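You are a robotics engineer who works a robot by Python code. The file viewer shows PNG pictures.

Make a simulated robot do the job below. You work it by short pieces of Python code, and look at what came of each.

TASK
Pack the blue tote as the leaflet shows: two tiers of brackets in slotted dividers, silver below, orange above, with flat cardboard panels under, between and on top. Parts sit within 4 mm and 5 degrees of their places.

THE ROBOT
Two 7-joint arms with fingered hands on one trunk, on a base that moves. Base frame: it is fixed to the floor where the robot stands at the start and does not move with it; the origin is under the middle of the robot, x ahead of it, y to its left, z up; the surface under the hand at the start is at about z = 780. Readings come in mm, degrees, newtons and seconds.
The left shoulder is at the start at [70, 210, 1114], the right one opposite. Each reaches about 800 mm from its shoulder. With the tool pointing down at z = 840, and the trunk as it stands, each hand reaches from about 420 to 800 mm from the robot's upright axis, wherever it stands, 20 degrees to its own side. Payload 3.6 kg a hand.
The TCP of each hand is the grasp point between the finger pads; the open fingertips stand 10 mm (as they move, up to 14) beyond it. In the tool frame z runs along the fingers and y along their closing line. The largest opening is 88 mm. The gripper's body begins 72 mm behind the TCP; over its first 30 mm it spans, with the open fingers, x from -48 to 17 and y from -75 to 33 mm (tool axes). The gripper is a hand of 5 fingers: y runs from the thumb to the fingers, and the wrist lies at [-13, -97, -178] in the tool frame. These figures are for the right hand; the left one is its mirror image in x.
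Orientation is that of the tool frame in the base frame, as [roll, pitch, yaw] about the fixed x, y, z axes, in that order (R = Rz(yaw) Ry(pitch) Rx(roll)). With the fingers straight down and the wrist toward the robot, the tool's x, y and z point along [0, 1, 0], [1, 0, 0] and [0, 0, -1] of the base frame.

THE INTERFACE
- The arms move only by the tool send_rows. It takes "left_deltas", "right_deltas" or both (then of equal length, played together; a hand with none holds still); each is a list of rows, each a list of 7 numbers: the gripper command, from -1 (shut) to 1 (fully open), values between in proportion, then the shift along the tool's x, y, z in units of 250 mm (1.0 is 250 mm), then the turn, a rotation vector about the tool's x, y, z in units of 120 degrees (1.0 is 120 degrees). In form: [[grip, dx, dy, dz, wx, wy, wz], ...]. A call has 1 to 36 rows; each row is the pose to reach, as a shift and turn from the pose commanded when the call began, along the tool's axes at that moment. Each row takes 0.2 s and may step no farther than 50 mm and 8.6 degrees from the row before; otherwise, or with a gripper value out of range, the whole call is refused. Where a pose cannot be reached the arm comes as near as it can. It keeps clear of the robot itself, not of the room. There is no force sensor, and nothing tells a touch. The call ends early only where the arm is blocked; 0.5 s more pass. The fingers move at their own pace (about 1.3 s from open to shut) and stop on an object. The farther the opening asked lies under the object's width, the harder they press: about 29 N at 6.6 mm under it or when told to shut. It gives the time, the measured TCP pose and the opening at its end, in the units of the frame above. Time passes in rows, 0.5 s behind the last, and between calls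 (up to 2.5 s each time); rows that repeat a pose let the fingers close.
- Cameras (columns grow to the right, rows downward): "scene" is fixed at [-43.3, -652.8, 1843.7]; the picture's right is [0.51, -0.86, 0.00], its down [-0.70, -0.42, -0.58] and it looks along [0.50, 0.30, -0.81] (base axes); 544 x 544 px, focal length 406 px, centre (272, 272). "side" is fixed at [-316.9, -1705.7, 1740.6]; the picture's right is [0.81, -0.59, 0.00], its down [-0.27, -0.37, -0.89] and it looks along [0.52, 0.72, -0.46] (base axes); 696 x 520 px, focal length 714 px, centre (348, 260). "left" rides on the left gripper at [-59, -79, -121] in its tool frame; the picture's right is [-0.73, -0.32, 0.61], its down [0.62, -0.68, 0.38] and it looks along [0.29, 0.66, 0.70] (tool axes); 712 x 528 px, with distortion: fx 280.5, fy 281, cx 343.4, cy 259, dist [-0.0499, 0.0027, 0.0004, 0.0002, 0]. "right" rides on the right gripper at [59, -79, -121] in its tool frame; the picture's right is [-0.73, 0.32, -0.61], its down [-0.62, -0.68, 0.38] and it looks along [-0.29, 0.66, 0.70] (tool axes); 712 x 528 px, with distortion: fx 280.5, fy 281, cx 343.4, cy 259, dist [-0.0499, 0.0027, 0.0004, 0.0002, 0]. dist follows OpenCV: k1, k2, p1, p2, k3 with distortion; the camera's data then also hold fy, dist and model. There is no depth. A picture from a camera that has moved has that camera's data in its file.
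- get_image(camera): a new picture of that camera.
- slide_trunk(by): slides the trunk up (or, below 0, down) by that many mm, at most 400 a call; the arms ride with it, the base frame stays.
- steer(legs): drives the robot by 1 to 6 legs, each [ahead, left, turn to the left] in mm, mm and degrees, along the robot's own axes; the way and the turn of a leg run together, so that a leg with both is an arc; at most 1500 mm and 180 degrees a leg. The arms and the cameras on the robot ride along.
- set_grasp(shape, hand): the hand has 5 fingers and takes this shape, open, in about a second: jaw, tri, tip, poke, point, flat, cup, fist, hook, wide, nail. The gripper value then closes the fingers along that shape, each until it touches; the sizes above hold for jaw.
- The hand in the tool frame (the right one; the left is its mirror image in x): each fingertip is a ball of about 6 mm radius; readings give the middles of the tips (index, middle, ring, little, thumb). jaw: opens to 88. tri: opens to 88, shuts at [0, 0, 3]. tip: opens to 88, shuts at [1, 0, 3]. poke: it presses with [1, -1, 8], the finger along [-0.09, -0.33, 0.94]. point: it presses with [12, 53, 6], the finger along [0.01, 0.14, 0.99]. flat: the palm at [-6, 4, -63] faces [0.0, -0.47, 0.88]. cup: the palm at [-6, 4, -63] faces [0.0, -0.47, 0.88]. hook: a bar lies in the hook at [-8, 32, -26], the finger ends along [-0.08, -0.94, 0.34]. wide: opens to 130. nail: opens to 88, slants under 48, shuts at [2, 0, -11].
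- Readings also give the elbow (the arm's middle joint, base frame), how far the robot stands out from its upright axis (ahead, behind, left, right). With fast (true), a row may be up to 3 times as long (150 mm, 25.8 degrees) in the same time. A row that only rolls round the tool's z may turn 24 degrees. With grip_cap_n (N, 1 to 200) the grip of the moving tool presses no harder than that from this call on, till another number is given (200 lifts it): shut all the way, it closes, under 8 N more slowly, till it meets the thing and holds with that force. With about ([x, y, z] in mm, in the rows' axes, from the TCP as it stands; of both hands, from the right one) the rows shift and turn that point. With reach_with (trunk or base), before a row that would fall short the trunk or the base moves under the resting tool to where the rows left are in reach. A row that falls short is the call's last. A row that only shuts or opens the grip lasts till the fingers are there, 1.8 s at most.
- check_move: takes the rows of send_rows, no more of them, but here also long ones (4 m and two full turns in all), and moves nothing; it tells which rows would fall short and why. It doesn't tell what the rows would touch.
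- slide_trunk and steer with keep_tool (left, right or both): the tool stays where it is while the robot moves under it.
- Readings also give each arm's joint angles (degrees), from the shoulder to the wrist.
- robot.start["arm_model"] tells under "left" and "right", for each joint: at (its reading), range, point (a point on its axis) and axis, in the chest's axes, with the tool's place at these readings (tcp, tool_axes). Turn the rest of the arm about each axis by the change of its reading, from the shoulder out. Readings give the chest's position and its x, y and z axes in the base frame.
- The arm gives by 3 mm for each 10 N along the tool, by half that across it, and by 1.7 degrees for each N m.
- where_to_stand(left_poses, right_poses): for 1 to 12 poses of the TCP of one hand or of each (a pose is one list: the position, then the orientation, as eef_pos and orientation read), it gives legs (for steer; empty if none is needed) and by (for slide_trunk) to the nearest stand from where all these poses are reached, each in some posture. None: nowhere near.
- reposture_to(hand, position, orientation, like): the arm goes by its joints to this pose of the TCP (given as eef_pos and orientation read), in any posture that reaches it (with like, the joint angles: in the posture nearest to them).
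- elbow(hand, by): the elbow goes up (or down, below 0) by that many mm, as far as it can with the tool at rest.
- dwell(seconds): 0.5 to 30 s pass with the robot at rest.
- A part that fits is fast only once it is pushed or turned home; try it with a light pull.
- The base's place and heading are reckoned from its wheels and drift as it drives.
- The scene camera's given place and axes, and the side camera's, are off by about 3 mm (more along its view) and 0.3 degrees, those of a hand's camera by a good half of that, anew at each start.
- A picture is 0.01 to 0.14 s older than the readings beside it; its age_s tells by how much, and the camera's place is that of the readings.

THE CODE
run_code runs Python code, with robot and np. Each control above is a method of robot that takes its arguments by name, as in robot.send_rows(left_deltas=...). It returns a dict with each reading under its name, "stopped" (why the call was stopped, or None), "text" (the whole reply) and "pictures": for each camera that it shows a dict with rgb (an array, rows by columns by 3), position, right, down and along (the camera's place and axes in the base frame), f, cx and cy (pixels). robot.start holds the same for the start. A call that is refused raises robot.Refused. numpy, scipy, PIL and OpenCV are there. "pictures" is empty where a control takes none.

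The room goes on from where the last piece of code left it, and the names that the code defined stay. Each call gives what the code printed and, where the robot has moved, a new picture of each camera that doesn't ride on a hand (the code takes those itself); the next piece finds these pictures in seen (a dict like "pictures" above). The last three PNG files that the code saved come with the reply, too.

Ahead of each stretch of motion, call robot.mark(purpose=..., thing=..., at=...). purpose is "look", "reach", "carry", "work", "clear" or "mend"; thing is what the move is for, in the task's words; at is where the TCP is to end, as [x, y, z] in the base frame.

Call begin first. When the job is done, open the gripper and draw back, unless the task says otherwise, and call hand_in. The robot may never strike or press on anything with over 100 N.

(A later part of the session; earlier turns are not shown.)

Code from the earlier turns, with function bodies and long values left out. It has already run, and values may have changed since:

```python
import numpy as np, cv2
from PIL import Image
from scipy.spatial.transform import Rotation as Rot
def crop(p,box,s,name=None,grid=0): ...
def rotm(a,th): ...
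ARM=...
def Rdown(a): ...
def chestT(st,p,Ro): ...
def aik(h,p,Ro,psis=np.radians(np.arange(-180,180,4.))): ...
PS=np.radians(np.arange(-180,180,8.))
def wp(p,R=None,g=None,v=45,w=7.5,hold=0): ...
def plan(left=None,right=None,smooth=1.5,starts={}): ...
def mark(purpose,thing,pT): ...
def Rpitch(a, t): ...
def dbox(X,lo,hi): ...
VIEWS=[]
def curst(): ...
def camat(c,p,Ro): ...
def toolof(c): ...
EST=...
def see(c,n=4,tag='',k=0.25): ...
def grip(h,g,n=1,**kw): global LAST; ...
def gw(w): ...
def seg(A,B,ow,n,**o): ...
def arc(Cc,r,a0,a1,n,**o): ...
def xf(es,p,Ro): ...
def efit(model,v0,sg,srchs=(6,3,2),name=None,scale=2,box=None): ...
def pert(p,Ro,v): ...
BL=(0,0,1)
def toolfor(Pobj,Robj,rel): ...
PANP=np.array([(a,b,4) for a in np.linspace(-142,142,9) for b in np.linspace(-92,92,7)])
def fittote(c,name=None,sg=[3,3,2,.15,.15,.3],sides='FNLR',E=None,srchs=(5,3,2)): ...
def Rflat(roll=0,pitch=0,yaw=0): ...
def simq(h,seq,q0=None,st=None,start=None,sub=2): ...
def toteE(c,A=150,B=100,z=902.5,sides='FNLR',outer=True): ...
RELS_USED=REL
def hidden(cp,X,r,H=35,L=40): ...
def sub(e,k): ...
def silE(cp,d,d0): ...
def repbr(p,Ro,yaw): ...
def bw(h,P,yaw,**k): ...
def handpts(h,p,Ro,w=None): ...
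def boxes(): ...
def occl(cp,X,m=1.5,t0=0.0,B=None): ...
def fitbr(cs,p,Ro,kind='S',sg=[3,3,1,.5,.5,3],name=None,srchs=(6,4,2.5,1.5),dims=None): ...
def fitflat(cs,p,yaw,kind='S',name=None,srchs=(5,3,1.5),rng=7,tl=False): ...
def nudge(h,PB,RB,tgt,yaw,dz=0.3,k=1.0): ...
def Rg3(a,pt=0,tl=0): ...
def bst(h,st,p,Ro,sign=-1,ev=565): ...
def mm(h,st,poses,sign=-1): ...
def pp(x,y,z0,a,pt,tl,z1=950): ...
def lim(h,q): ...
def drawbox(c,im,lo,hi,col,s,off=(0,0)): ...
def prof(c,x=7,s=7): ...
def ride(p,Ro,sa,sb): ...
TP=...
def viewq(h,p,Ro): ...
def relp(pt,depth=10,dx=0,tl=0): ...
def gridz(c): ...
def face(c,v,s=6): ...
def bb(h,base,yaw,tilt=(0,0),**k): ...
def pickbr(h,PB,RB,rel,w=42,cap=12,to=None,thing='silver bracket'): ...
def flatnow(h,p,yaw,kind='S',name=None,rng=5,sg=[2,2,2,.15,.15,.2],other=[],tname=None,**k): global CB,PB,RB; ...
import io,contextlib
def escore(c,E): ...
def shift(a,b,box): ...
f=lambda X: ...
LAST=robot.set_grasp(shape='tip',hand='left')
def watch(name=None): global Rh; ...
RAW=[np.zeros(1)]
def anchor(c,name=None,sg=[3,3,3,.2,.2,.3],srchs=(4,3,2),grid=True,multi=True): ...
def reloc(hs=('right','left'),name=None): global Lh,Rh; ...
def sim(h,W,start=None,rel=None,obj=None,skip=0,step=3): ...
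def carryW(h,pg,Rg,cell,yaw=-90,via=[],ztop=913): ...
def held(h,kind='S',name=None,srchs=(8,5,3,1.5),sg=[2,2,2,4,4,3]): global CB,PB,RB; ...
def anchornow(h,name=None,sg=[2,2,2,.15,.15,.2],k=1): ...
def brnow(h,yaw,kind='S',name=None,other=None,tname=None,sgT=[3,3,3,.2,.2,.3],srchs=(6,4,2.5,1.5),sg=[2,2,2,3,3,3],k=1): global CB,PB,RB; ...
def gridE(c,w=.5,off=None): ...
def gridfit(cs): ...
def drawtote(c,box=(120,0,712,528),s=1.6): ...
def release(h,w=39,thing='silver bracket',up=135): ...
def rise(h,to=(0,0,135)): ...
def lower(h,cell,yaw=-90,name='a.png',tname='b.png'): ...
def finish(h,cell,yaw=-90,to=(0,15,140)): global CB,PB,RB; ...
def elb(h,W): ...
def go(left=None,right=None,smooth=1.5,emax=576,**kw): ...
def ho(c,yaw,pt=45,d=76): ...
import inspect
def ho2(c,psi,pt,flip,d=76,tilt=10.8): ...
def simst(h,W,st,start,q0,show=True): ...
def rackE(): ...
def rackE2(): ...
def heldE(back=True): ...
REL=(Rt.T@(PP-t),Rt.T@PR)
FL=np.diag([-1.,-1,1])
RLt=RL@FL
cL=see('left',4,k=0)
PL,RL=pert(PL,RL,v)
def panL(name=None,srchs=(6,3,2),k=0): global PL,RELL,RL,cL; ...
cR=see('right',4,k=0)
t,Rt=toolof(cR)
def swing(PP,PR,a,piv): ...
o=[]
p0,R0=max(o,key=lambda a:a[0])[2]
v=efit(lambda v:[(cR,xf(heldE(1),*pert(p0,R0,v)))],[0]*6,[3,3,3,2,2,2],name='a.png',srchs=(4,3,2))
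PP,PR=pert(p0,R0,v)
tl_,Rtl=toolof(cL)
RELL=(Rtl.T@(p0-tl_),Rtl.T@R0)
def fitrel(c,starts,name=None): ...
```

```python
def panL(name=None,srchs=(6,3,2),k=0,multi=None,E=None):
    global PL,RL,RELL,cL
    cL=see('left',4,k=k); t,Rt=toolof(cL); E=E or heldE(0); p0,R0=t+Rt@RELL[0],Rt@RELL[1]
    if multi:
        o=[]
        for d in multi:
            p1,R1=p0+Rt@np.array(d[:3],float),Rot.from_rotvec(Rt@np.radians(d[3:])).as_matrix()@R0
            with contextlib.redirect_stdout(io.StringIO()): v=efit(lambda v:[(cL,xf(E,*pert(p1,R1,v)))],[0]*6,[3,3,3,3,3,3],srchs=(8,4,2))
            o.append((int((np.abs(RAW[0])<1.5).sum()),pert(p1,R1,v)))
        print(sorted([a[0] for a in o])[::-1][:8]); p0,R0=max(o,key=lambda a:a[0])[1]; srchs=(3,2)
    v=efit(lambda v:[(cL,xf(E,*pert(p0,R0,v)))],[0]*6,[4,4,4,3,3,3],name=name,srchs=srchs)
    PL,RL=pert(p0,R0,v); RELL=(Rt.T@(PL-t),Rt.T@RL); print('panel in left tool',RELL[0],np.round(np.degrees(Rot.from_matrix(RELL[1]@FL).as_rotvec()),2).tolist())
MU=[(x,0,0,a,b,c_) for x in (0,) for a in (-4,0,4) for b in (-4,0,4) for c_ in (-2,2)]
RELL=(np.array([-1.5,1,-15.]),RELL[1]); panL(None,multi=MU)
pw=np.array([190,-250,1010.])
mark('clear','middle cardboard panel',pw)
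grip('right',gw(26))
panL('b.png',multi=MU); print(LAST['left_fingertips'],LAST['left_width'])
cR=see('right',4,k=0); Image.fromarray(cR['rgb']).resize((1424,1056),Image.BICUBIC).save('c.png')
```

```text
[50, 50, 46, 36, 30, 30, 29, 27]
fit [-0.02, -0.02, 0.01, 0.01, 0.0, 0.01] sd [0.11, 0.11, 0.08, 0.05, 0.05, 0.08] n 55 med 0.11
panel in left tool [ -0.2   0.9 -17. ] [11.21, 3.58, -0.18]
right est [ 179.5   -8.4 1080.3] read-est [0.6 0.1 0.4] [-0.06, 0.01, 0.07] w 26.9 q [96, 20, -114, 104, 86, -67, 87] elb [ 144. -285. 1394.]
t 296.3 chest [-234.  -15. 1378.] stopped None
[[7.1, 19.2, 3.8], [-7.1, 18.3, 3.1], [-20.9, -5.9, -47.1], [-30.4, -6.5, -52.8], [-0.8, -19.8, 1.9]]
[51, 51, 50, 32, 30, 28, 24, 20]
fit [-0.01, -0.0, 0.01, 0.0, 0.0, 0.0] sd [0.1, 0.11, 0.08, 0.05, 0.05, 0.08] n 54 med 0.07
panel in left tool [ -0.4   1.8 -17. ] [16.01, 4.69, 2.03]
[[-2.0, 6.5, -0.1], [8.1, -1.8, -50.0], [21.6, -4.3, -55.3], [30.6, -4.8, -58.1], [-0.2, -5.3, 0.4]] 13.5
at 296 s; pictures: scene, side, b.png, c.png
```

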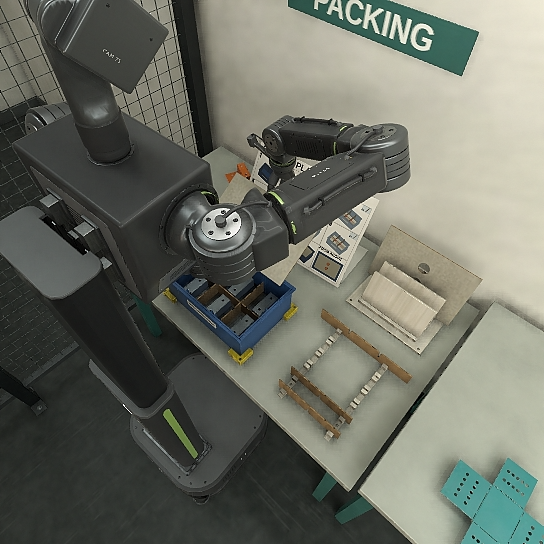

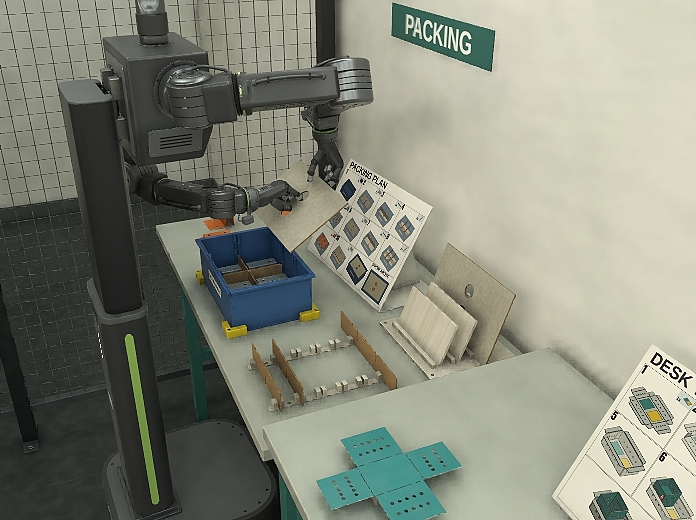

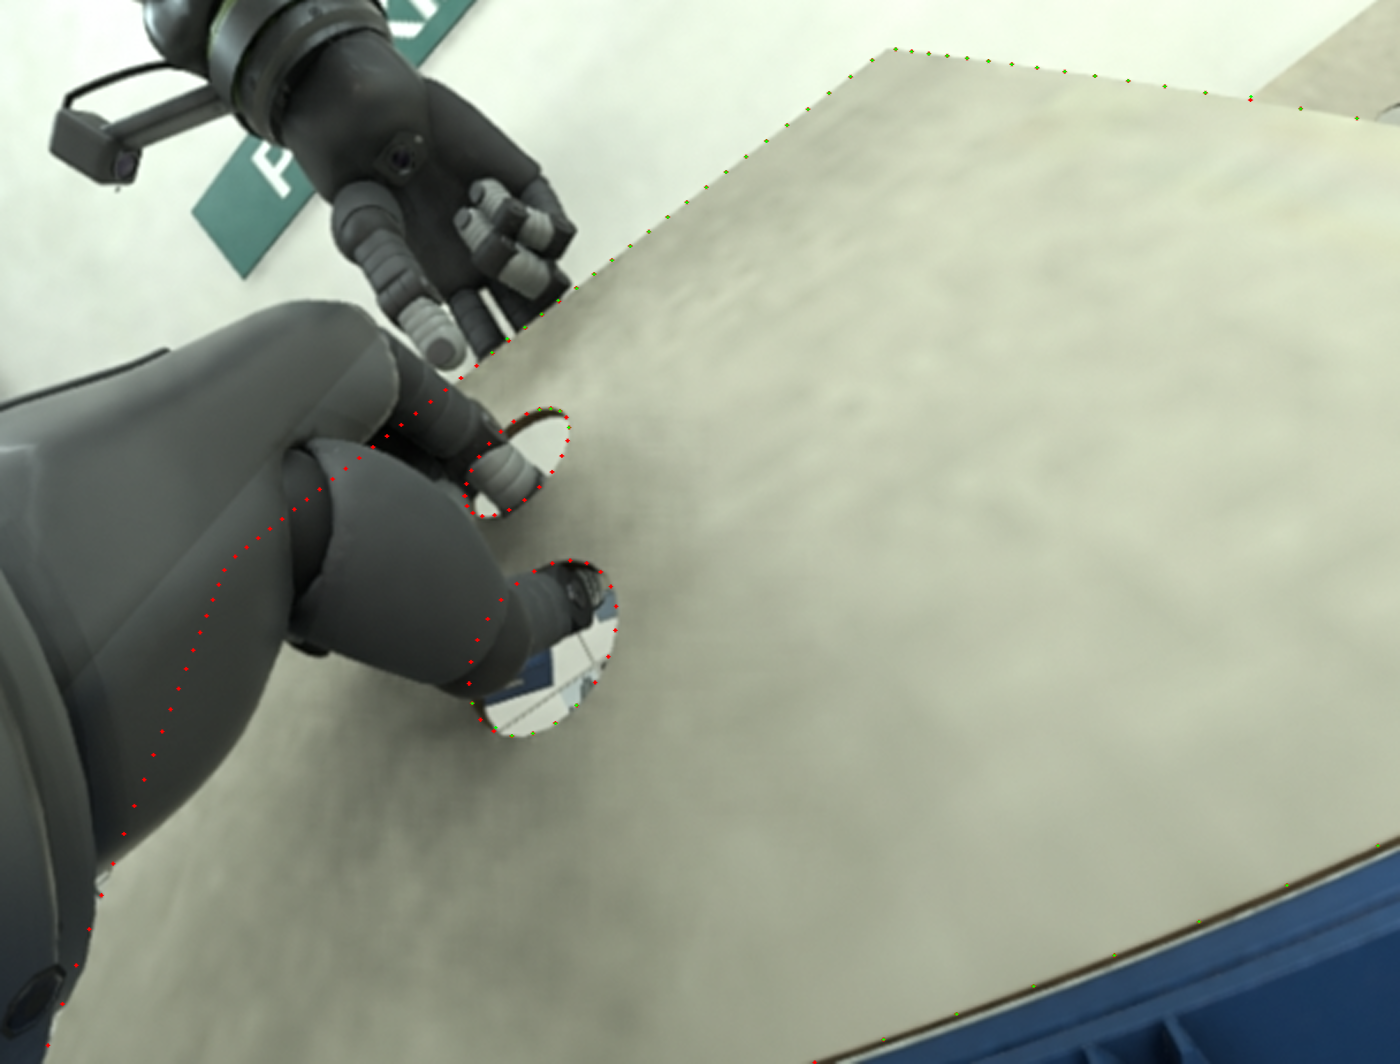

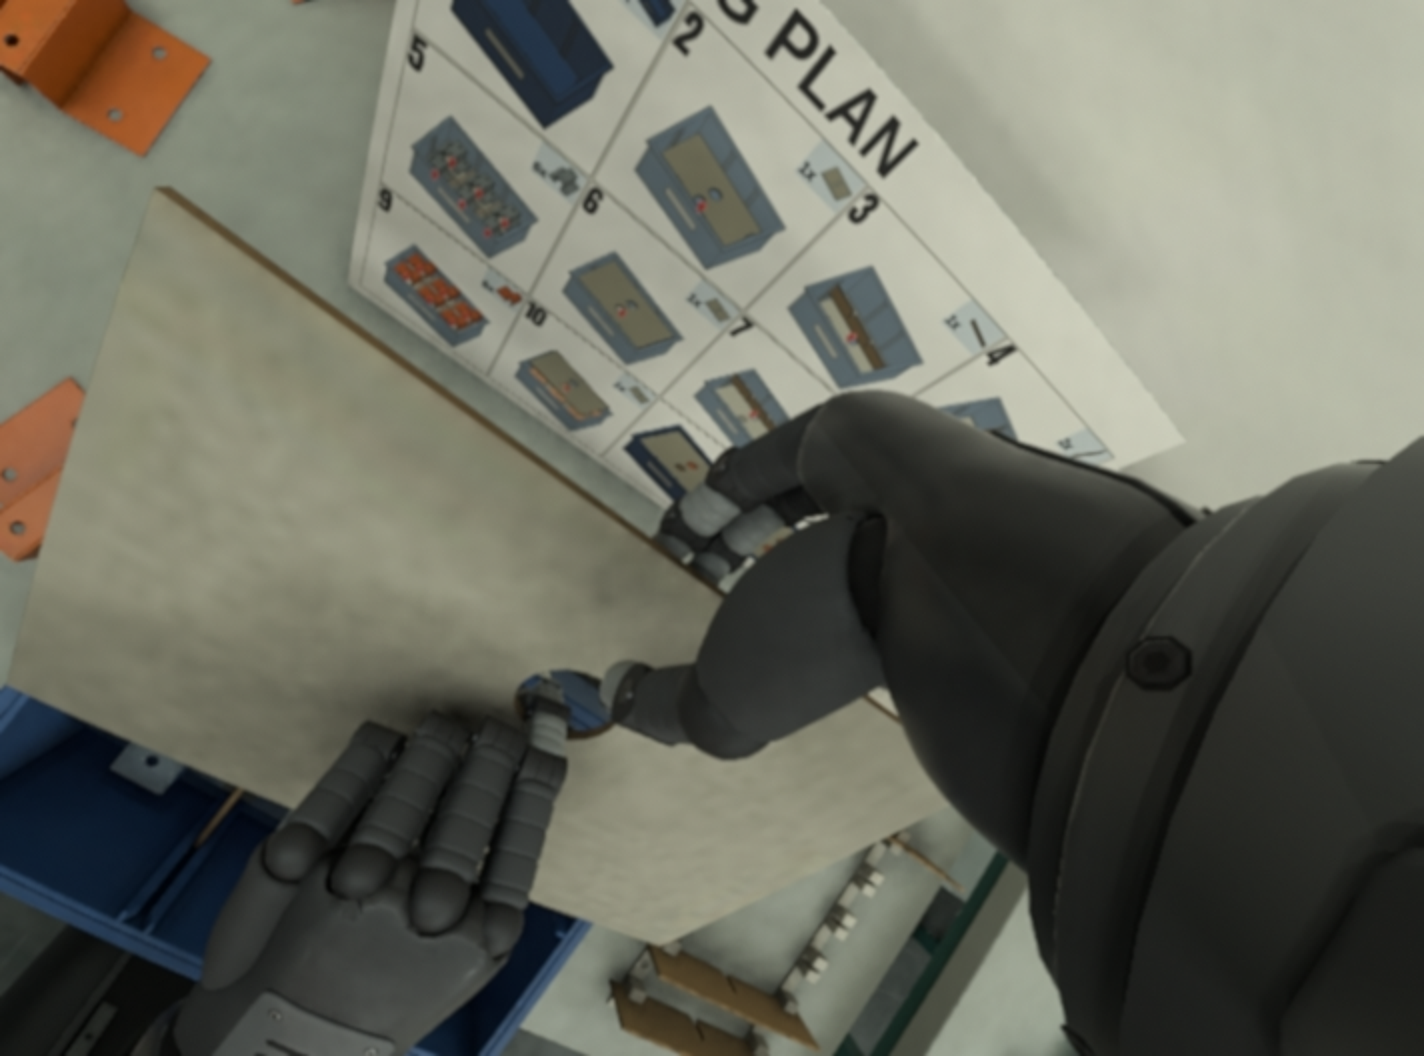

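```python
print(TP)
t,Rt=EST['right']; tp=np.array(LAST['right_fingertips']); print([np.round(RL.T@(t+Rt@x-PL),1).tolist() for x in tp[[0,1,4]]])
for p in [(60,-290,1000),(100,-300,1000),(20,-290,1000),(130,-310,980)]:
    for a,pt in [(10,10),(25,12),(40,12),(55,12)]:
        print(p,a,pt,viewq('right',np.array(p,float),Rpitch(a,pt)),round(bst('right',curst(),np.array(p,float),Rpitch(a,pt),-1)[1]))
```

```text
[[-100. -150.  902.]
 [-100.    0.  902.]
 [-100.  150.  902.]
 [   0. -150.  902.]
 [   0.    0.  902.]
 [   0.  150.  902.]
 [ 100. -150.  902.]
 [ 100.    0.  902.]
 [ 100.  150.  902.]
 [ -51. -101.  860.]
 [ -51.    0.  860.]
 [ -51.  101.  860.]
 [  51. -101.  860.]
 [  51.    0.  860.]
 [  51.  101.  860.]]
[[-7.4, -81.5, 16.9], [6.6, -81.5, 14.4], [-3.2, -67.8, -20.3]]
(60, -290, 1000) 10 10 ......##....#.. 4
(60, -290, 1000) 25 12 ...#..##....### 9
(60, -290, 1000) 40 12 ...##.####.#### 14
(60, -290, 1000) 55 12 .#.############ 19
(100, -300, 1000) 10 10 ......#........ 9
(100, -300, 1000) 25 12 ......##....#.. 14
(100, -300, 1000) 40 12 ...##.###...### 19
(100, -300, 1000) 55 12 ...############ 25
(20, -290, 1000) 10 10 ...#..##....#.. 2
(20, -290, 1000) 25 12 ...##.##....### 6
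(20, -290, 1000) 40 12 ...############ 11
(20, -290, 1000) 55 12 ############### 15
(130, -310, 980) 10 10 ......#........ 16
(130, -310, 980) 25 12 ......##....... 21
(130, -310, 980) 40 12 ......##....### 27
(130, -310, 980) 55 12 ...##.###.#.### 33
at 296 s; pictures: none, as the robot has not moved
```

```python
panL(None)
def lw(P,roll=0,pitch=0,yaw=0,**k): return wp(*toolfor(P,Rflat(roll,pitch,yaw),RELL),**k)
t,Rt=EST['right']; upp=-RL[:,1]
WR=[wp(t+upp*32+[0,-4,6],Rt,v=16),wp([200,-190,1105],Rpitch(20,-10)),wp([70,-285,1000],Rpitch(52,12),g=gw(30))]
WL=[wp(*EST['left'],hold=2),lw([30,0,985],pitch=-8,v=25,w=5),lw([0,0,945],v=15,w=4)]
sim('right',WR); sim('left',WL,rel=RELL,obj=PANP)
pl=plan(WL,WR)
for (pL_,RL_,_),(pR_,RR_,_) in zip(pl['left'],pl['right']):
    X,r_=handpts('right',pR_,RR_); Pp=pL_+RL_@RELL[0]; Y=(X-Pp)@(RL_@RELL[1]); print(round((dbox(Y,[-142,-92,0],[142,92,4])-r_).min()),end=' ')
```

```text
fit [-0.0, 0.0, 0.0, 0.0, -0.0, 0.0] sd [0.1, 0.11, 0.08, 0.05, 0.05, 0.08] n 54 med 0.08
panel in left tool [ -0.4   1.8 -17.1] [16.01, 4.69, 2.03]
14 rows; min margin 7 j 3 err 0.4 elbow v -287 -527 end q [26, 95, -83, 126, 44, 6, 7]
  hand {}
   every row is in reach
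13 rows; min margin 21 j 6 err 0.2 elbow v 258 238 end q [-28, 17, -56, 118, -61, -59, 71]
  hand {}
  load {'tote': (38, 12)}
   every row is in reach
10 11 21 36 51 66 83 101 105 104 106 113 122 127
at 296 s; pictures: scene, side
```

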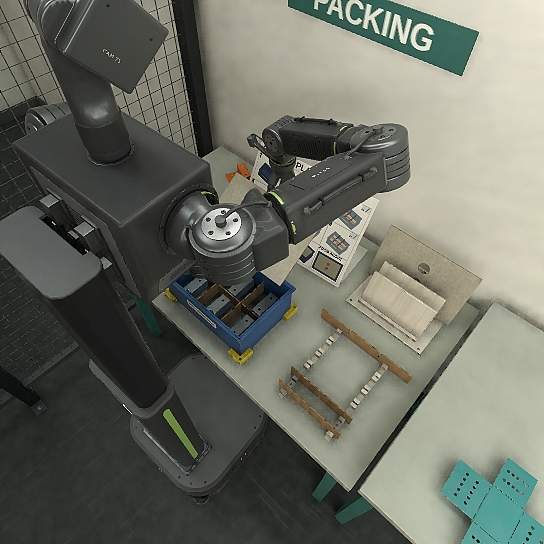

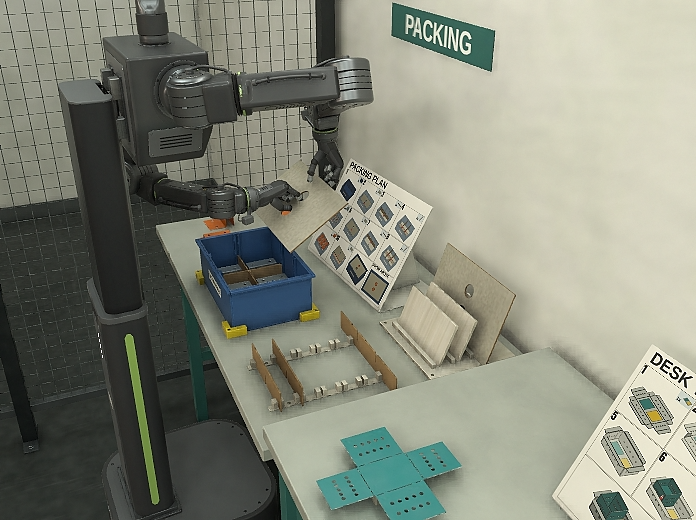

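```python
PDl=np.array([146,-388,832.5]); pgl,Rgl=toolfor(PDl,Rdown(0),(np.array([2.,1.7,-11.3]),RELS_USED[1]))
for WW in (WR,[WR[0],wp([200,-200,1105],Rpitch(5,-10)),wp([110,-300,1030],Rpitch(25,8)),wp([70,-285,1000],Rpitch(52,12))]):
    s1,q1,_,pl=simst('right',WW,curst(),EST['right'],LAST['right_joint angles'])
    for a in simq('right',pl)[1::2]: print('  ',np.round(a[0]).astype(int).tolist())
    s2,q2,_,pl=simst('right',[wp(pgl+[0,0,55],Rgl),wp(pgl),wp(pgl+[0,0,75]),wp([70,-250,960]),wp([0,0,950]),wp([0,0,876])],curst(),s1,q1)
    for a in simq('right',pl,q0=q1)[1::3]: print('  ',np.round(a[0]).astype(int).tolist())
```

```text
right 14 rows; margin 7 j 3 row 11 err 0.4 dq 44 elb v -287 -527 end [26, 95, -83, 126, 44, 6, 7]
   [96, 20, -113, 102, 88, -68, 84]
   [99, 27, -114, 106, 84, -66, 80]
   [103, 44, -120, 121, 68, -60, 74]
   [105, 63, -127, 131, 53, -51, 62]
   [100, 80, -134, 135, 38, -35, 48]
   [93, 94, -139, 131, 42, -14, 17]
   [26, 95, -83, 126, 44, 6, 7]
right 23 rows; margin 0 j 6 row 15 err 0.2 dq 31 elb v -286 -527 end [-15, 17, -67, 107, 126, 73, -99]
   [40, 92, -100, 122, 89, 9, -34]
   [38, 84, -103, 112, 121, 25, -50]
   [35, 73, -103, 98, 135, 37, -45]
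   [37, 77, -103, 106, 142, 39, -52]
   [36, 76, -106, 131, 149, 62, -67]
   [3, 53, -77, 135, 146, 81, -89]
   [-16, 22, -66, 125, 129, 81, -110]
   [-15, 17, -67, 107, 126, 73, -99]
right 16 rows; margin 5 j 3 row 11 err 0.2 dq 15 elb v -287 -527 end [57, 95, -113, 126, 13, 4, 37]
   [96, 20, -113, 102, 88, -68, 84]
   [99, 27, -115, 107, 84, -67, 83]
   [104, 44, -121, 122, 67, -63, 85]
   [106, 64, -129, 133, 47, -58, 79]
   [101, 86, -138, 138, 22, -42, 67]
   [95, 101, -142, 133, 13, -19, 51]
   [80, 98, -132, 129, 18, -4, 37]
   [57, 95, -113, 126, 13, 4, 37]
right 23 rows; margin 0 j 3 row 1 err 0.3 dq 63 elb v -286 -527 end [-15, 17, -67, 107, 126, 73, -99]
   [89, 94, -147, 122, 87, 6, -33]
   [78, 80, -147, 112, 119, 31, -42]
   [66, 66, -144, 98, 136, 46, -31]
   [72, 70, -146, 106, 140, 47, -38]
   [71, 68, -146, 131, 150, 69, -54]
   [3, 53, -77, 135, 146, 81, -89]
   [-16, 22, -66, 125, 129, 81, -110]
   [-15, 17, -67, 107, 126, 73, -99]
at 296 s; pictures: none, as the robot has not moved
```

```python
st=curst()
def allp(h,p,Ro,st=None):
    st=st or curst(); pc,Rc=chestT(st,np.array(p,float),Ro); q,el,ps=aik(h,pc,Rc,PS)
    if not len(q): print(p,'none'); return
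    r=ARM[h]['rng']; m=np.minimum(q-r[:,0],r[:,1]-q).min(1); sg=1 if h=='left' else -1
    k=np.where((el[:,1]*sg>150)&(m>3))[0]
    print(np.round(p))
    for s in (-1,1):
        kk=[i for i in k if np.sign(q[i,5])==s]; kk=sorted(kk,key=lambda i:ps[i])
        for i in kk[::max(1,len(kk)//4)]: print('    ',np.round(q[i]).astype(int).tolist(),int(m[i]),np.round(el[i]).astype(int).tolist())
for p,Ro in [((70,-285,1000),Rpitch(52,12)),(pgl,Rgl),((70,-250,950),Rgl),((0,0,945),Rgl),((0,0,876),Rgl)]: allp('right',p,Ro)
```

```text
[  70 -285 1000]
     [-61, 125, -19, 126, -87, -41, 154] 5 [228, -465, 59]
     [-43, 105, -23, 126, -99, -19, 156] 15 [136, -507, 33]
     [-59, 63, 19, 126, 94, -26, -55] 7 [-27, -487, -90]
     [-47, 44, 21, 126, 84, -48, -56] 18 [-70, -428, -166]
     [-37, 25, 27, 126, 76, -69, -60] 11 [-74, -348, -234]
     [-61, 125, -19, 126, 93, 41, -26] 5 [228, -465, 59]
     [-43, 105, -23, 126, 81, 19, -24] 18 [136, -507, 33]
     [85, 98, -138, 126, -40, 5, 88] 8 [45, -515, -20]
     [-51, 50, 20, 126, -93, 40, 125] 15 [-59, -451, -141]
     [-40, 31, 25, 126, -101, 62, 121] 18 [-77, -376, -213]
[ 146. -390.  821.]
     [53, 60, -133, 87, -47, -45, 154] 13 [192, -465, -118]
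     [-18, 54, -29, 87, -36, -17, 96] 48 [35, -447, -191]
     [-22, 17, 17, 87, 49, -26, -33] 40 [-16, -307, -279]
     [0, -12, 59, 87, 41, -55, -75] 10 [83, -167, -304]
     [53, 60, -133, 87, 133, 45, -26] 13 [192, -465, -118]
     [-4, 62, -52, 87, 132, 24, -60] 31 [74, -468, -165]
     [-24, 22, 11, 87, -134, 22, 156] 15 [-19, -330, -269]
     [-12, -2, 39, 87, -132, 43, 121] 21 [25, -217, -304]
[  70 -250  950]
     [61, 66, -137, 133, -30, -74, 122] 6 [183, -481, -86]
     [-18, 68, -48, 133, -30, -59, 94] 11 [46, -485, -134]
     [-41, 50, -18, 133, -24, -49, 69] 11 [-43, -437, -173]
     [-46, 21, 0, 133, -5, -40, 28] 11 [-116, -321, -219]
     [-43, -7, 14, 133, 17, -44, -17] 11 [-117, -178, -244]
     [61, 66, -137, 133, 150, 74, -58] 6 [183, -481, -86]
     [24, 73, -95, 133, 149, 67, -71] 11 [114, -493, -108]
     [-18, 68, -48, 133, 150, 59, -86] 11 [46, -485, -134]
     [-29, 63, -34, 133, 151, 55, -94] 11 [14, -473, -147]
     [-41, 50, -18, 133, 156, 49, -111] 8 [-43, -437, -173]
[  0   0 945]
     [-21, 15, -63, 121, -55, -77, 67] 3 [-27, -263, -287]
     [-27, 12, -58, 121, -58, -71, 63] 9 [-55, -246, -279]
     [-32, 8, -52, 121, -60, -65, 59] 15 [-81, -227, -268]
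     [-38, 3, -48, 121, -62, -59, 55] 22 [-104, -205, -255]
     [-43, -1, -43, 121, -64, -53, 52] 21 [-123, -181, -240]
     [-47, -6, -39, 121, -65, -46, 47] 16 [-138, -155, -222]
     [-21, 15, -63, 121, 125, 77, -113] 3 [-27, -263, -287]
     [-27, 12, -58, 121, 122, 71, -117] 9 [-55, -246, -279]
     [-32, 8, -52, 121, 120, 65, -121] 15 [-81, -227, -268]
     [-38, 3, -48, 121, 118, 59, -125] 22 [-104, -205, -255]
     [-43, -1, -43, 121, 116, 53, -128] 21 [-123, -181, -240]
     [-47, -6, -39, 121, 115, 46, -133] 16 [-138, -155, -222]
[  0   0 876]
     [-13, 17, -69, 106, -53, -74, 82] 6 [10, -274, -295]
     [-19, 15, -62, 106, -57, -69, 78] 12 [-18, -261, -290]
     [-25, 12, -56, 106, -60, -63, 74] 17 [-44, -246, -284]
     [-30, 8, -50, 106, -63, -58, 71] 23 [-68, -227, -275]
     [-34, 3, -44, 106, -65, -52, 67] 26 [-88, -206, -265]
     [-39, -1, -39, 106, -68, -46, 64] 21 [-105, -183, -253]
     [-42, -6, -35, 106, -70, -40, 60] 16 [-118, -158, -240]
     [-13, 17, -69, 106, 127, 74, -98] 6 [10, -274, -295]
     [-19, 15, -62, 106, 123, 69, -102] 12 [-18, -261, -290]
     [-25, 12, -56, 106, 120, 63, -106] 17 [-44, -246, -284]
     [-30, 8, -50, 106, 117, 58, -109] 23 [-68, -227, -275]
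     [-34, 3, -44, 106, 115, 52, -113] 26 [-88, -206, -265]
     [-39, -1, -39, 106, 112, 46, -116] 21 [-105, -183, -253]
     [-42, -6, -35, 106, 110, 40, -120] 16 [-118, -158, -240]
at 296 s; pictures: none, as the robot has not moved
```

```python
mark('carry','middle cardboard panel',WL[-1]['p'])
go(left=WL,right=WR)
panL('b.png',multi=MU)
Rh=see('right',4,k=.5); Image.fromarray(np.hstack([Rh['rgb'],cL['rgb']])).save('c.png')
def repP(p,Ro): print('panel',np.round(p,1),'rot',np.round(np.degrees(Rot.from_matrix(Ro@Rdown(180).T).as_rotvec()),2).tolist())
repP(PL,RL)
```

```text
left est [  3.   -1.  928.1] read-est [ 1.   0.8 -0. ] [0.31, -0.03, 0.13] w 9.8 q [-27, 17, -56, 118, -60, -60, 72] elb [-305.  261. 1105.]
right est [  70. -285. 1000.] read-est [-1.4 -1.4  0.6] [-0.3, 0.11, 0.09] w 30.4 q [10, 95, -68, 126, 54, 6, -2] elb [-132. -527. 1383.]
t 301.0 chest [-237.  -15. 1380.] stopped None
[21, 19, 18, 17, 17, 15, 15, 14]
fit [-0.11, -0.17, 0.16, 0.03, 0.14, 0.26] sd [0.15, 0.14, 0.18, 0.11, 0.07, 0.13] n 31 med 0.17
panel in left tool [ -1.3   1.4 -18.2] [16.2, 1.81, 3.47]
panel [ -0.4  -0.6 946.1] rot [-2.57, 0.07, -1.78]
at 301 s; pictures: scene, side, b.png, c.png
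```

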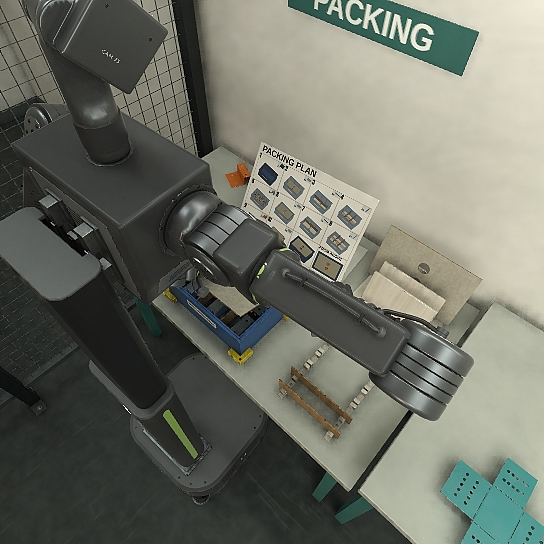

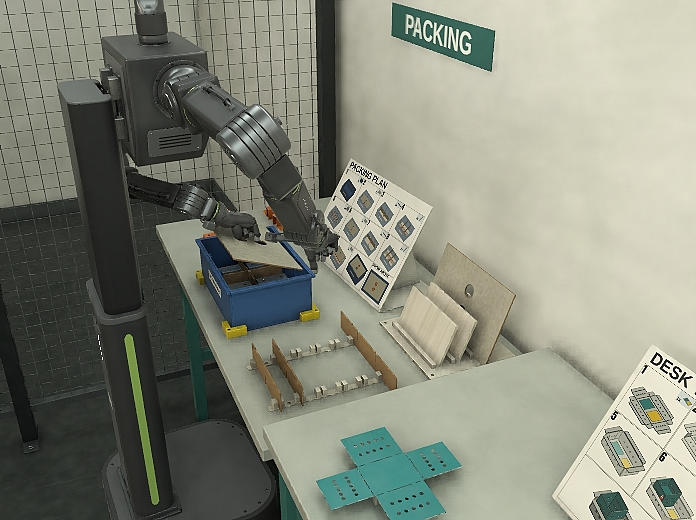

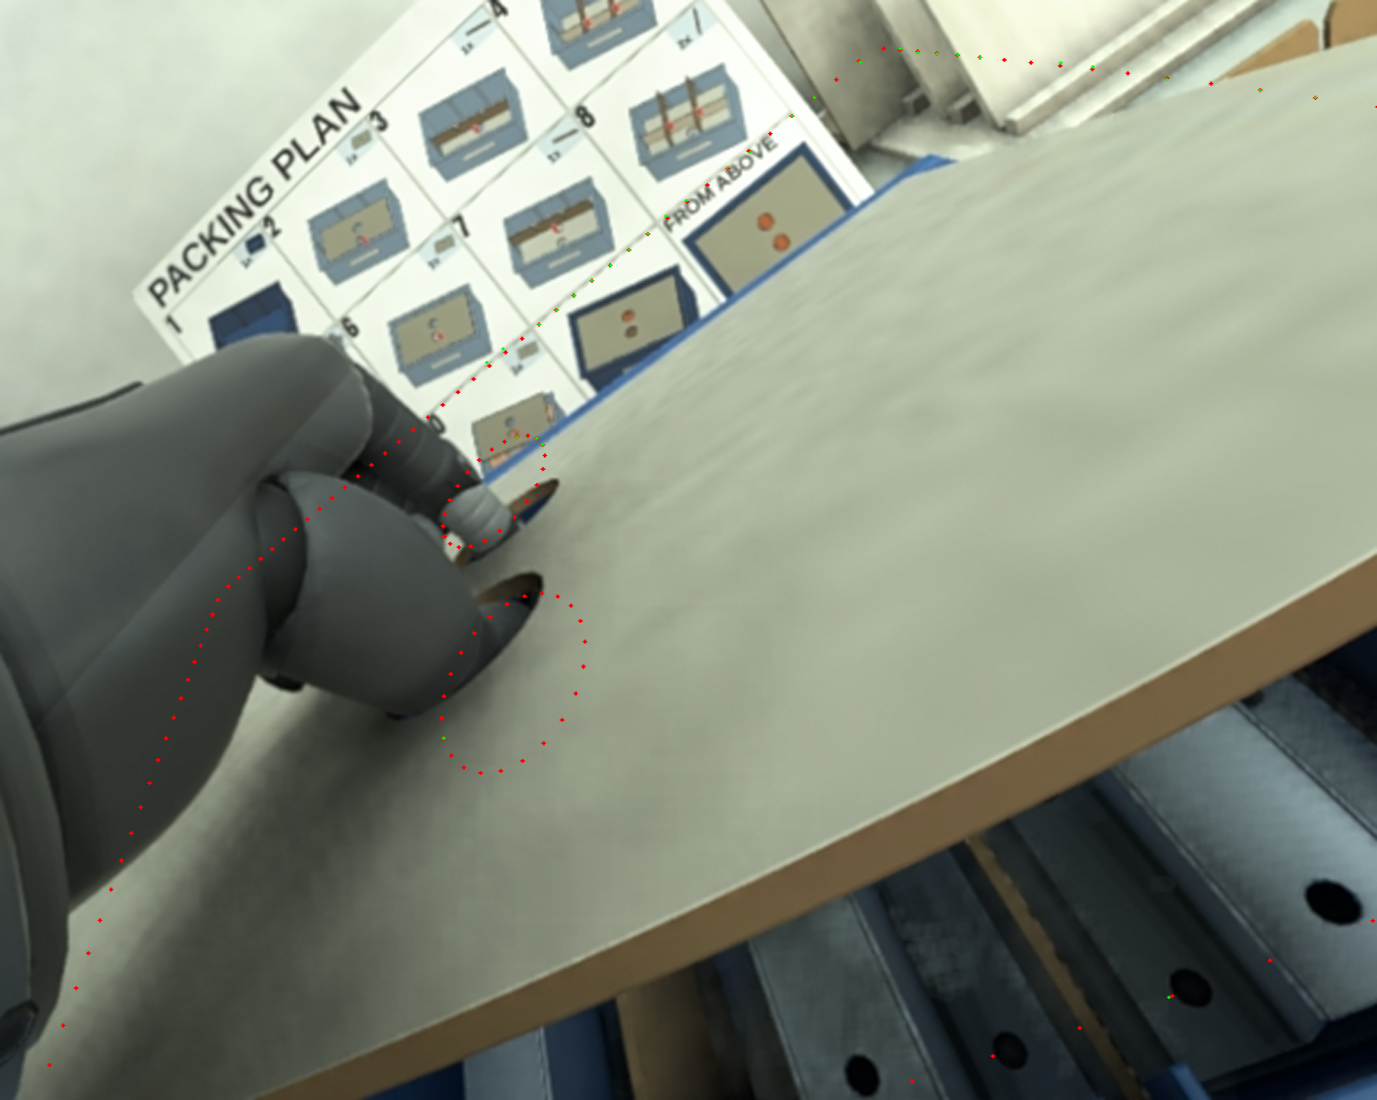

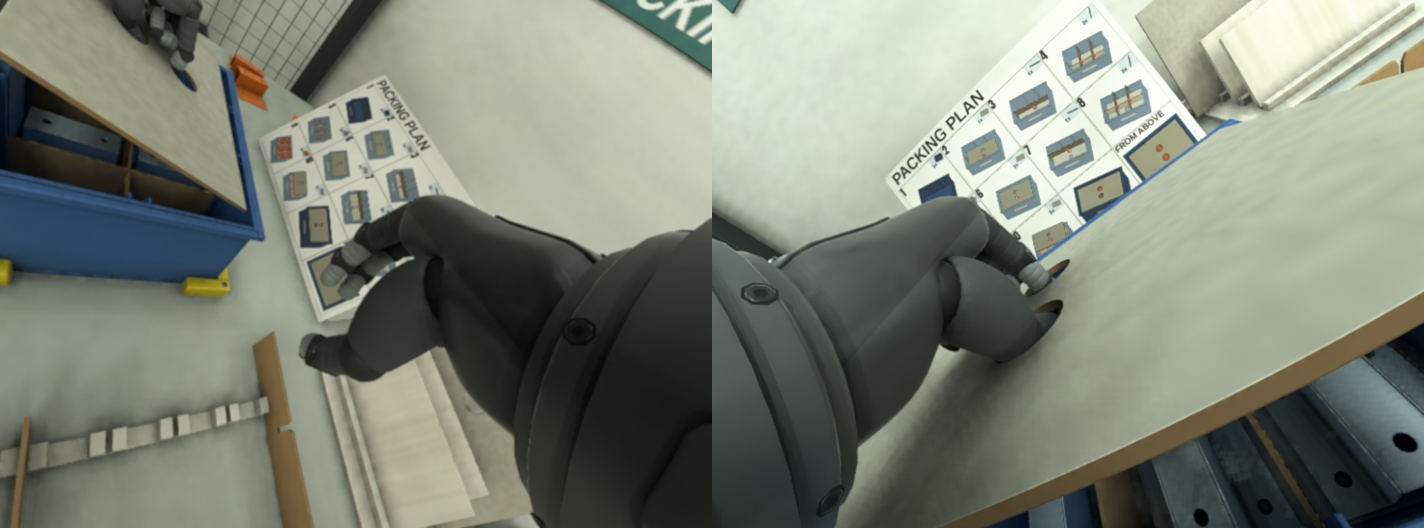

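```python
print(LAST['left_fingertips'])
E0=toteE(Rh,150,100,0); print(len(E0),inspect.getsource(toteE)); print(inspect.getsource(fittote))
o=[]
ER=[seg((142,-88,0),(142,88,0),(1,0,0),24,thr=2),seg((-137,-92,0),(137,-92,0),(0,-1,0),30,thr=2),seg((-137,92,0),(137,92,0),(0,1,0),30,thr=2),seg((-142,-88,0),(-142,88,0),(-1,0,0),24,thr=2)]
for pt in (18,22,26,30,34):
  for ro in (-6,-3,0,3,6):
    for dz in (0,6):
        p0,R0=np.array([0,0,946.+dz]),Rflat(ro,pt,0)
        with contextlib.redirect_stdout(io.StringIO()): v=efit(lambda v:[(Rh,xf(ER,*pert(p0,R0,v))),(cL,xf(ER,*pert(p0,R0,v)))],[0]*6,[4,4,4,3,3,3],srchs=(12,6,3))
        o.append((int((np.abs(RAW[0])<2).sum()),pert(p0,R0,v)))
o.sort(key=lambda a:-a[0])
for a in o[:5]: print(a[0],end=' '); repP(*a[1])
p0,R0=o[0][1]
v=efit(lambda v:[(Rh,xf(ER,*pert(p0,R0,v))),(cL,xf(ER,*pert(p0,R0,v)))],[0]*6,[4,4,4,3,3,3],srchs=(3,2),name='a.png')
crop(Rh,(0,0,290,300),4,'b.png');
```

```text
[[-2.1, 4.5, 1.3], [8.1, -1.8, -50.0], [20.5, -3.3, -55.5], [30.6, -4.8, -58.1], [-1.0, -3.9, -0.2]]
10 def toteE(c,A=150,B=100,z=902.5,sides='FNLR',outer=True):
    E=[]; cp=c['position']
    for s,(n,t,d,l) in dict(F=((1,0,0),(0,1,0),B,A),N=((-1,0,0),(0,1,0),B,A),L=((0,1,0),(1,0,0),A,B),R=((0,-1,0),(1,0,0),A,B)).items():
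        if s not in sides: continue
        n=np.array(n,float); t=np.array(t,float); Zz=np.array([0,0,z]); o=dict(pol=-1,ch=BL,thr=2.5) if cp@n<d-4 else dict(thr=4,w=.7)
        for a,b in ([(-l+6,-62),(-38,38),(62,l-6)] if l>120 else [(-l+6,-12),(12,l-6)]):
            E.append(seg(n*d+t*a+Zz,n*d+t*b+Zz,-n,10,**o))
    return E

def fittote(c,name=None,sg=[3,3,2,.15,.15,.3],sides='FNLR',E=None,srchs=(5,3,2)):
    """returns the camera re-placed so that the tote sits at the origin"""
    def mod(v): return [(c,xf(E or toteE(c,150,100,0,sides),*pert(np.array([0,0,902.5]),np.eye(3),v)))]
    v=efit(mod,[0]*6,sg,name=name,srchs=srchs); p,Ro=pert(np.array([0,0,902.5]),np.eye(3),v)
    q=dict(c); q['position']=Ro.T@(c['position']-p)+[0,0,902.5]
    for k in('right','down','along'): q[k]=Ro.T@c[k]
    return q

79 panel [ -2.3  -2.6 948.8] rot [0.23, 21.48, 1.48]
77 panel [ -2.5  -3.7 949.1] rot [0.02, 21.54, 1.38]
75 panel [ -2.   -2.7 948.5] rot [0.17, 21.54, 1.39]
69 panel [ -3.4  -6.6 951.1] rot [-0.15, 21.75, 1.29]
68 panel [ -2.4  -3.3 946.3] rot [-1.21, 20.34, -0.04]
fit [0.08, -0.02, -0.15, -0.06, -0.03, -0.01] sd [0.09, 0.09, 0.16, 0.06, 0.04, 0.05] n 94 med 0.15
at 301 s; pictures: a.png, b.png
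```

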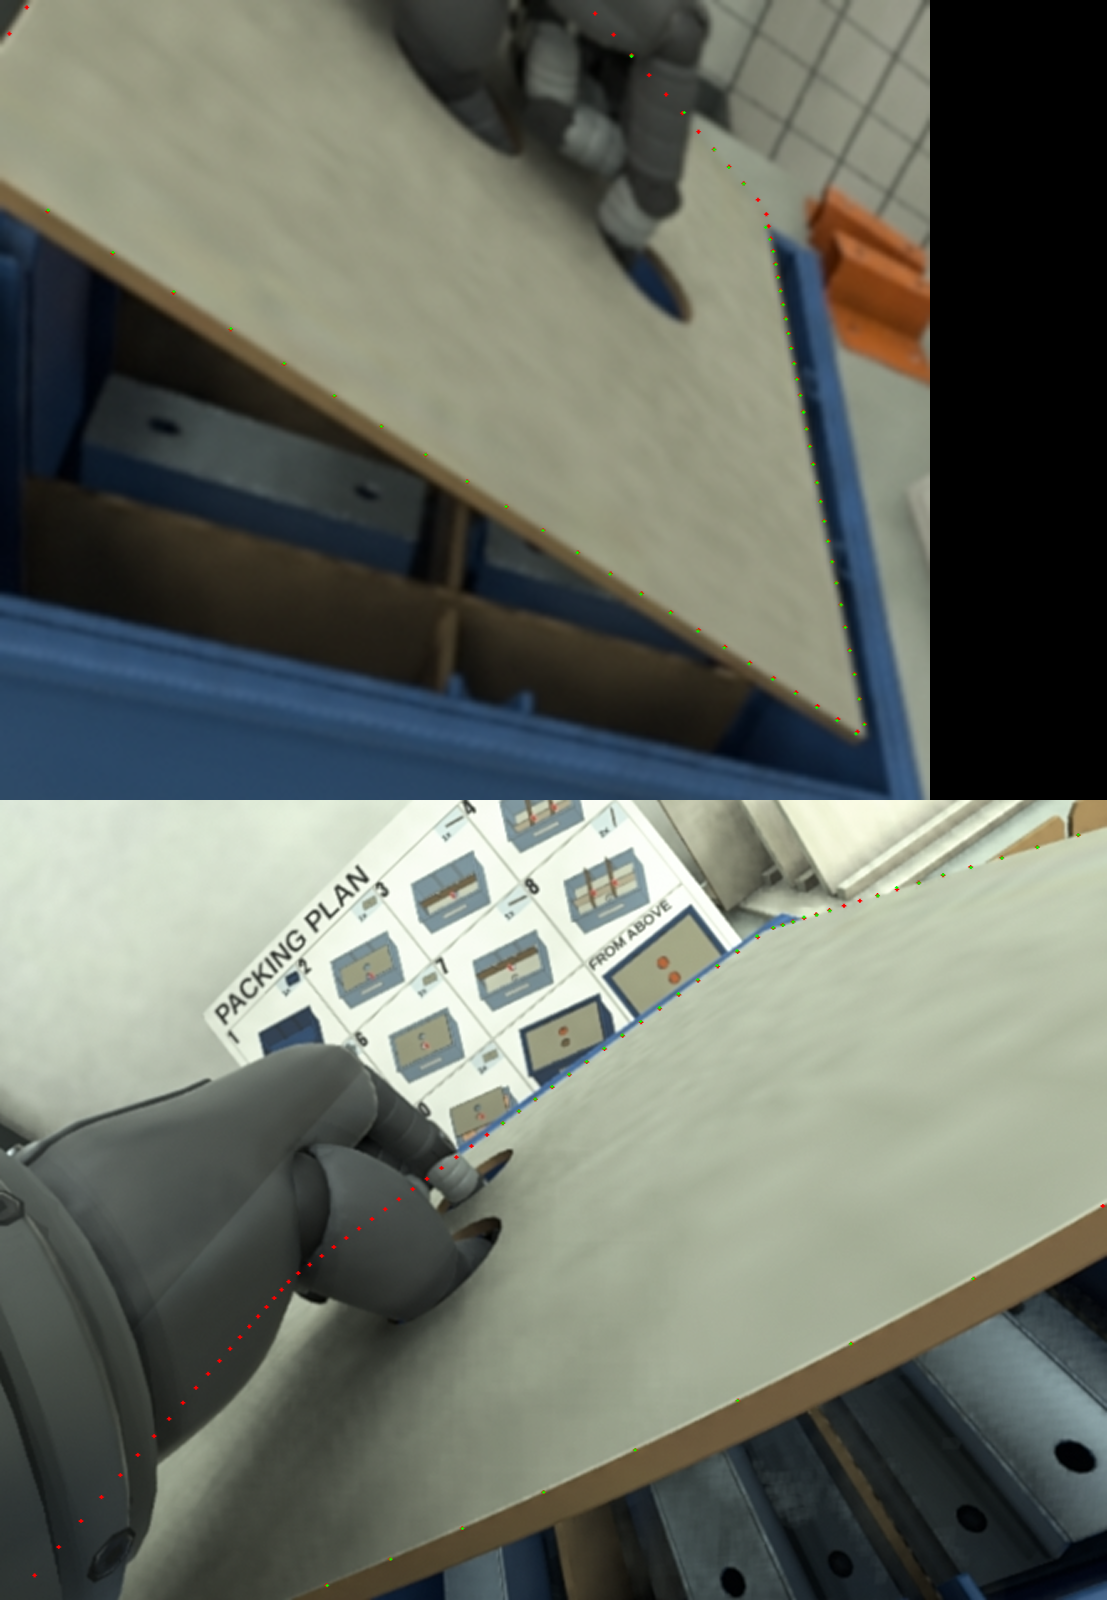

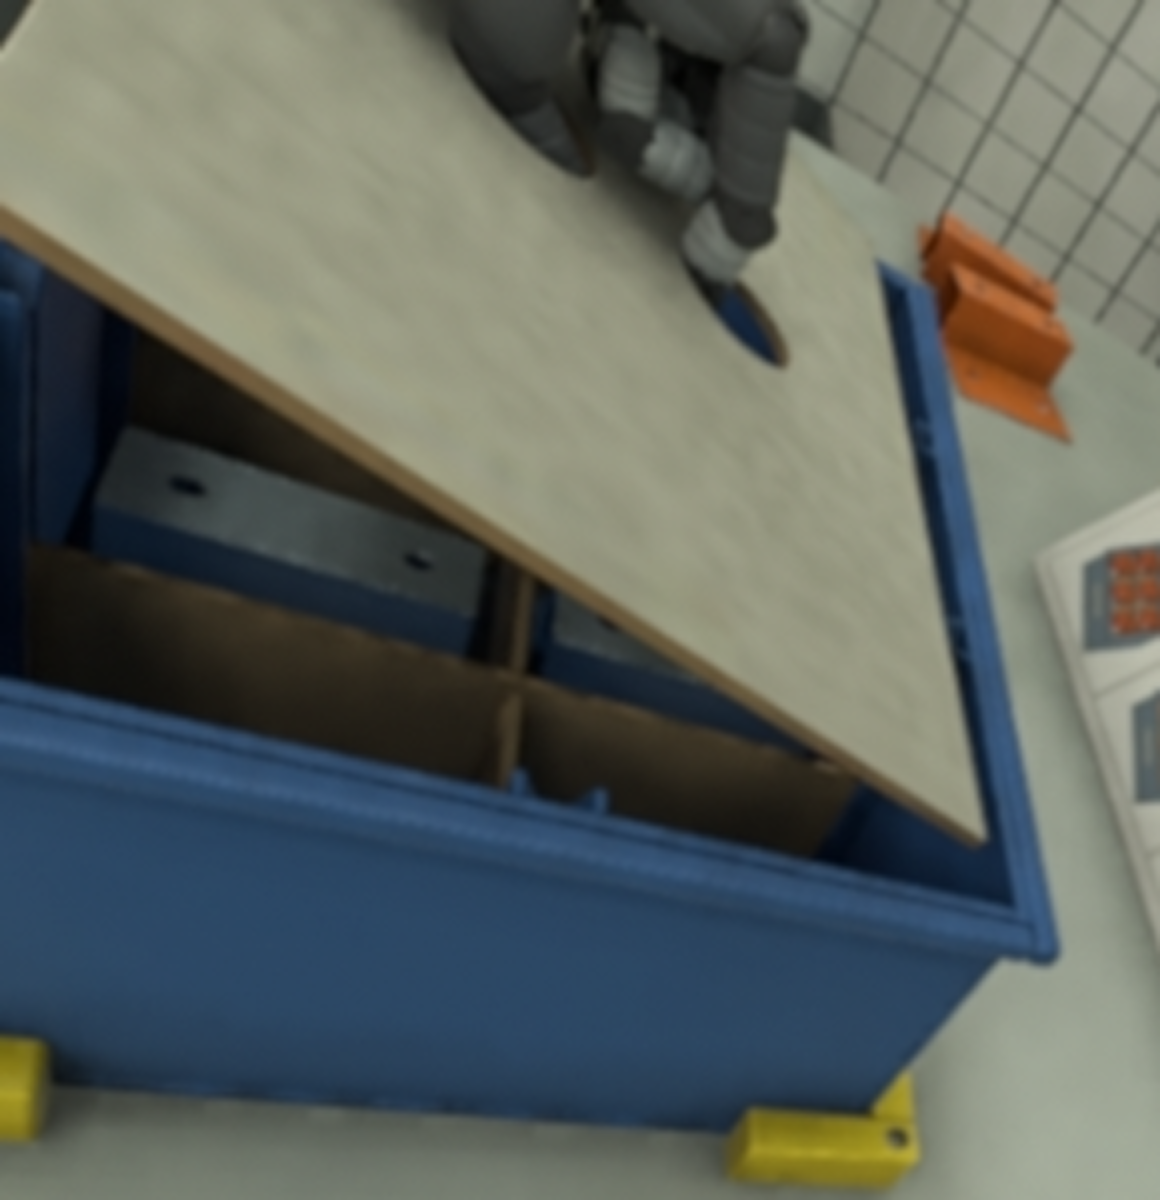

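```python
PL,RL=pert(p0,R0,v)
def panhid(cp,X,P,Rm,m=4):
    a=Rm.T@(cp-P); Y=(X-P)@Rm; d=a-Y; s=-(Y[:,2]-2)/d[:,2]; Hh=Y+s[:,None]*d
    return (s>0)&(s<1)&(np.abs(Hh[:,0])<142+m)&(np.abs(Hh[:,1])<92+m)
def anchorP(c,name=None,sg=[2,2,2,.15,.15,.2],srchs=(5,3,2),grid=True):
    E=toteE(c,150,100,0)+(gridE(c,.7) if grid else []); E2=[]
    for e in E:
        if 'pol' not in e['o']: e['o']=dict(pol=-1,ch=BL,thr=3,w=.7)
        k=~panhid(c['position'],e['X']+[0,0,902.5],PL,RL,6)
        if k.sum(): E2.append(sub(e,k))
    q=fittote(c,name,sg=sg,E=E2,srchs=srchs); print('cam shift',np.round(q['position']-c['position'],1)); return q
Rh=anchorP(Rh,'a.png')
def ERs(c,P,Rm):
    a=Rm.T@(c['position']-P); E=[]
    for n,t,d,l,N in (((1,0,0),(0,1,0),142,88,24),((-1,0,0),(0,1,0),142,88,24),((0,1,0),(1,0,0),92,137,30),((0,-1,0),(1,0,0),92,137,30)):
        n=np.array(n,float); t=np.array(t,float); side=a@n>d+3
        E.append(seg(n*d-t*l,n*d+t*l,n,N,thr=2,**(dict(pol=-1,ch=(-.3,0,1)) if side else {})))
    return E+[arc((0,-28,0),16.8,-180,180,16,w=.5),arc((0,28,0),16.8,-180,180,16,w=.5)]
for cs in ([Rh],[cL]):
    v=efit(lambda v:[(c,xf(ERs(c,PL,RL),*pert(PL,RL,v))) for c in cs],[0]*6,[4,4,4,3,3,3],srchs=(4,3,2),name='b.png' if cs[0] is Rh else 'c.png'); repP(*pert(PL,RL,v))
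```

```text
fit [-0.63, -1.39, -0.25, 0.02, -0.07, -0.13] sd [0.27, 0.42, 0.4, 0.07, 0.08, 0.06] n 68 med 0.07
cam shift [1.7 1.4 0.4]
fit [-0.04, -0.59, 1.52, -0.23, 0.16, 0.01] sd [0.34, 0.68, 0.45, 0.13, 0.12, 0.12] n 75 med 0.05
panel [ -2.3  -3.2 950.2] rot [-0.07, 21.62, 1.43]
fit [-0.43, 2.96, 0.52, -0.3, 0.13, -0.09] sd [0.16, 0.39, 0.26, 0.11, 0.06, 0.06] n 38 med 0.05
panel [ -2.6   0.3 949.2] rot [-0.11, 21.59, 1.32]
at 301 s; pictures: a.png, b.png, c.png
```

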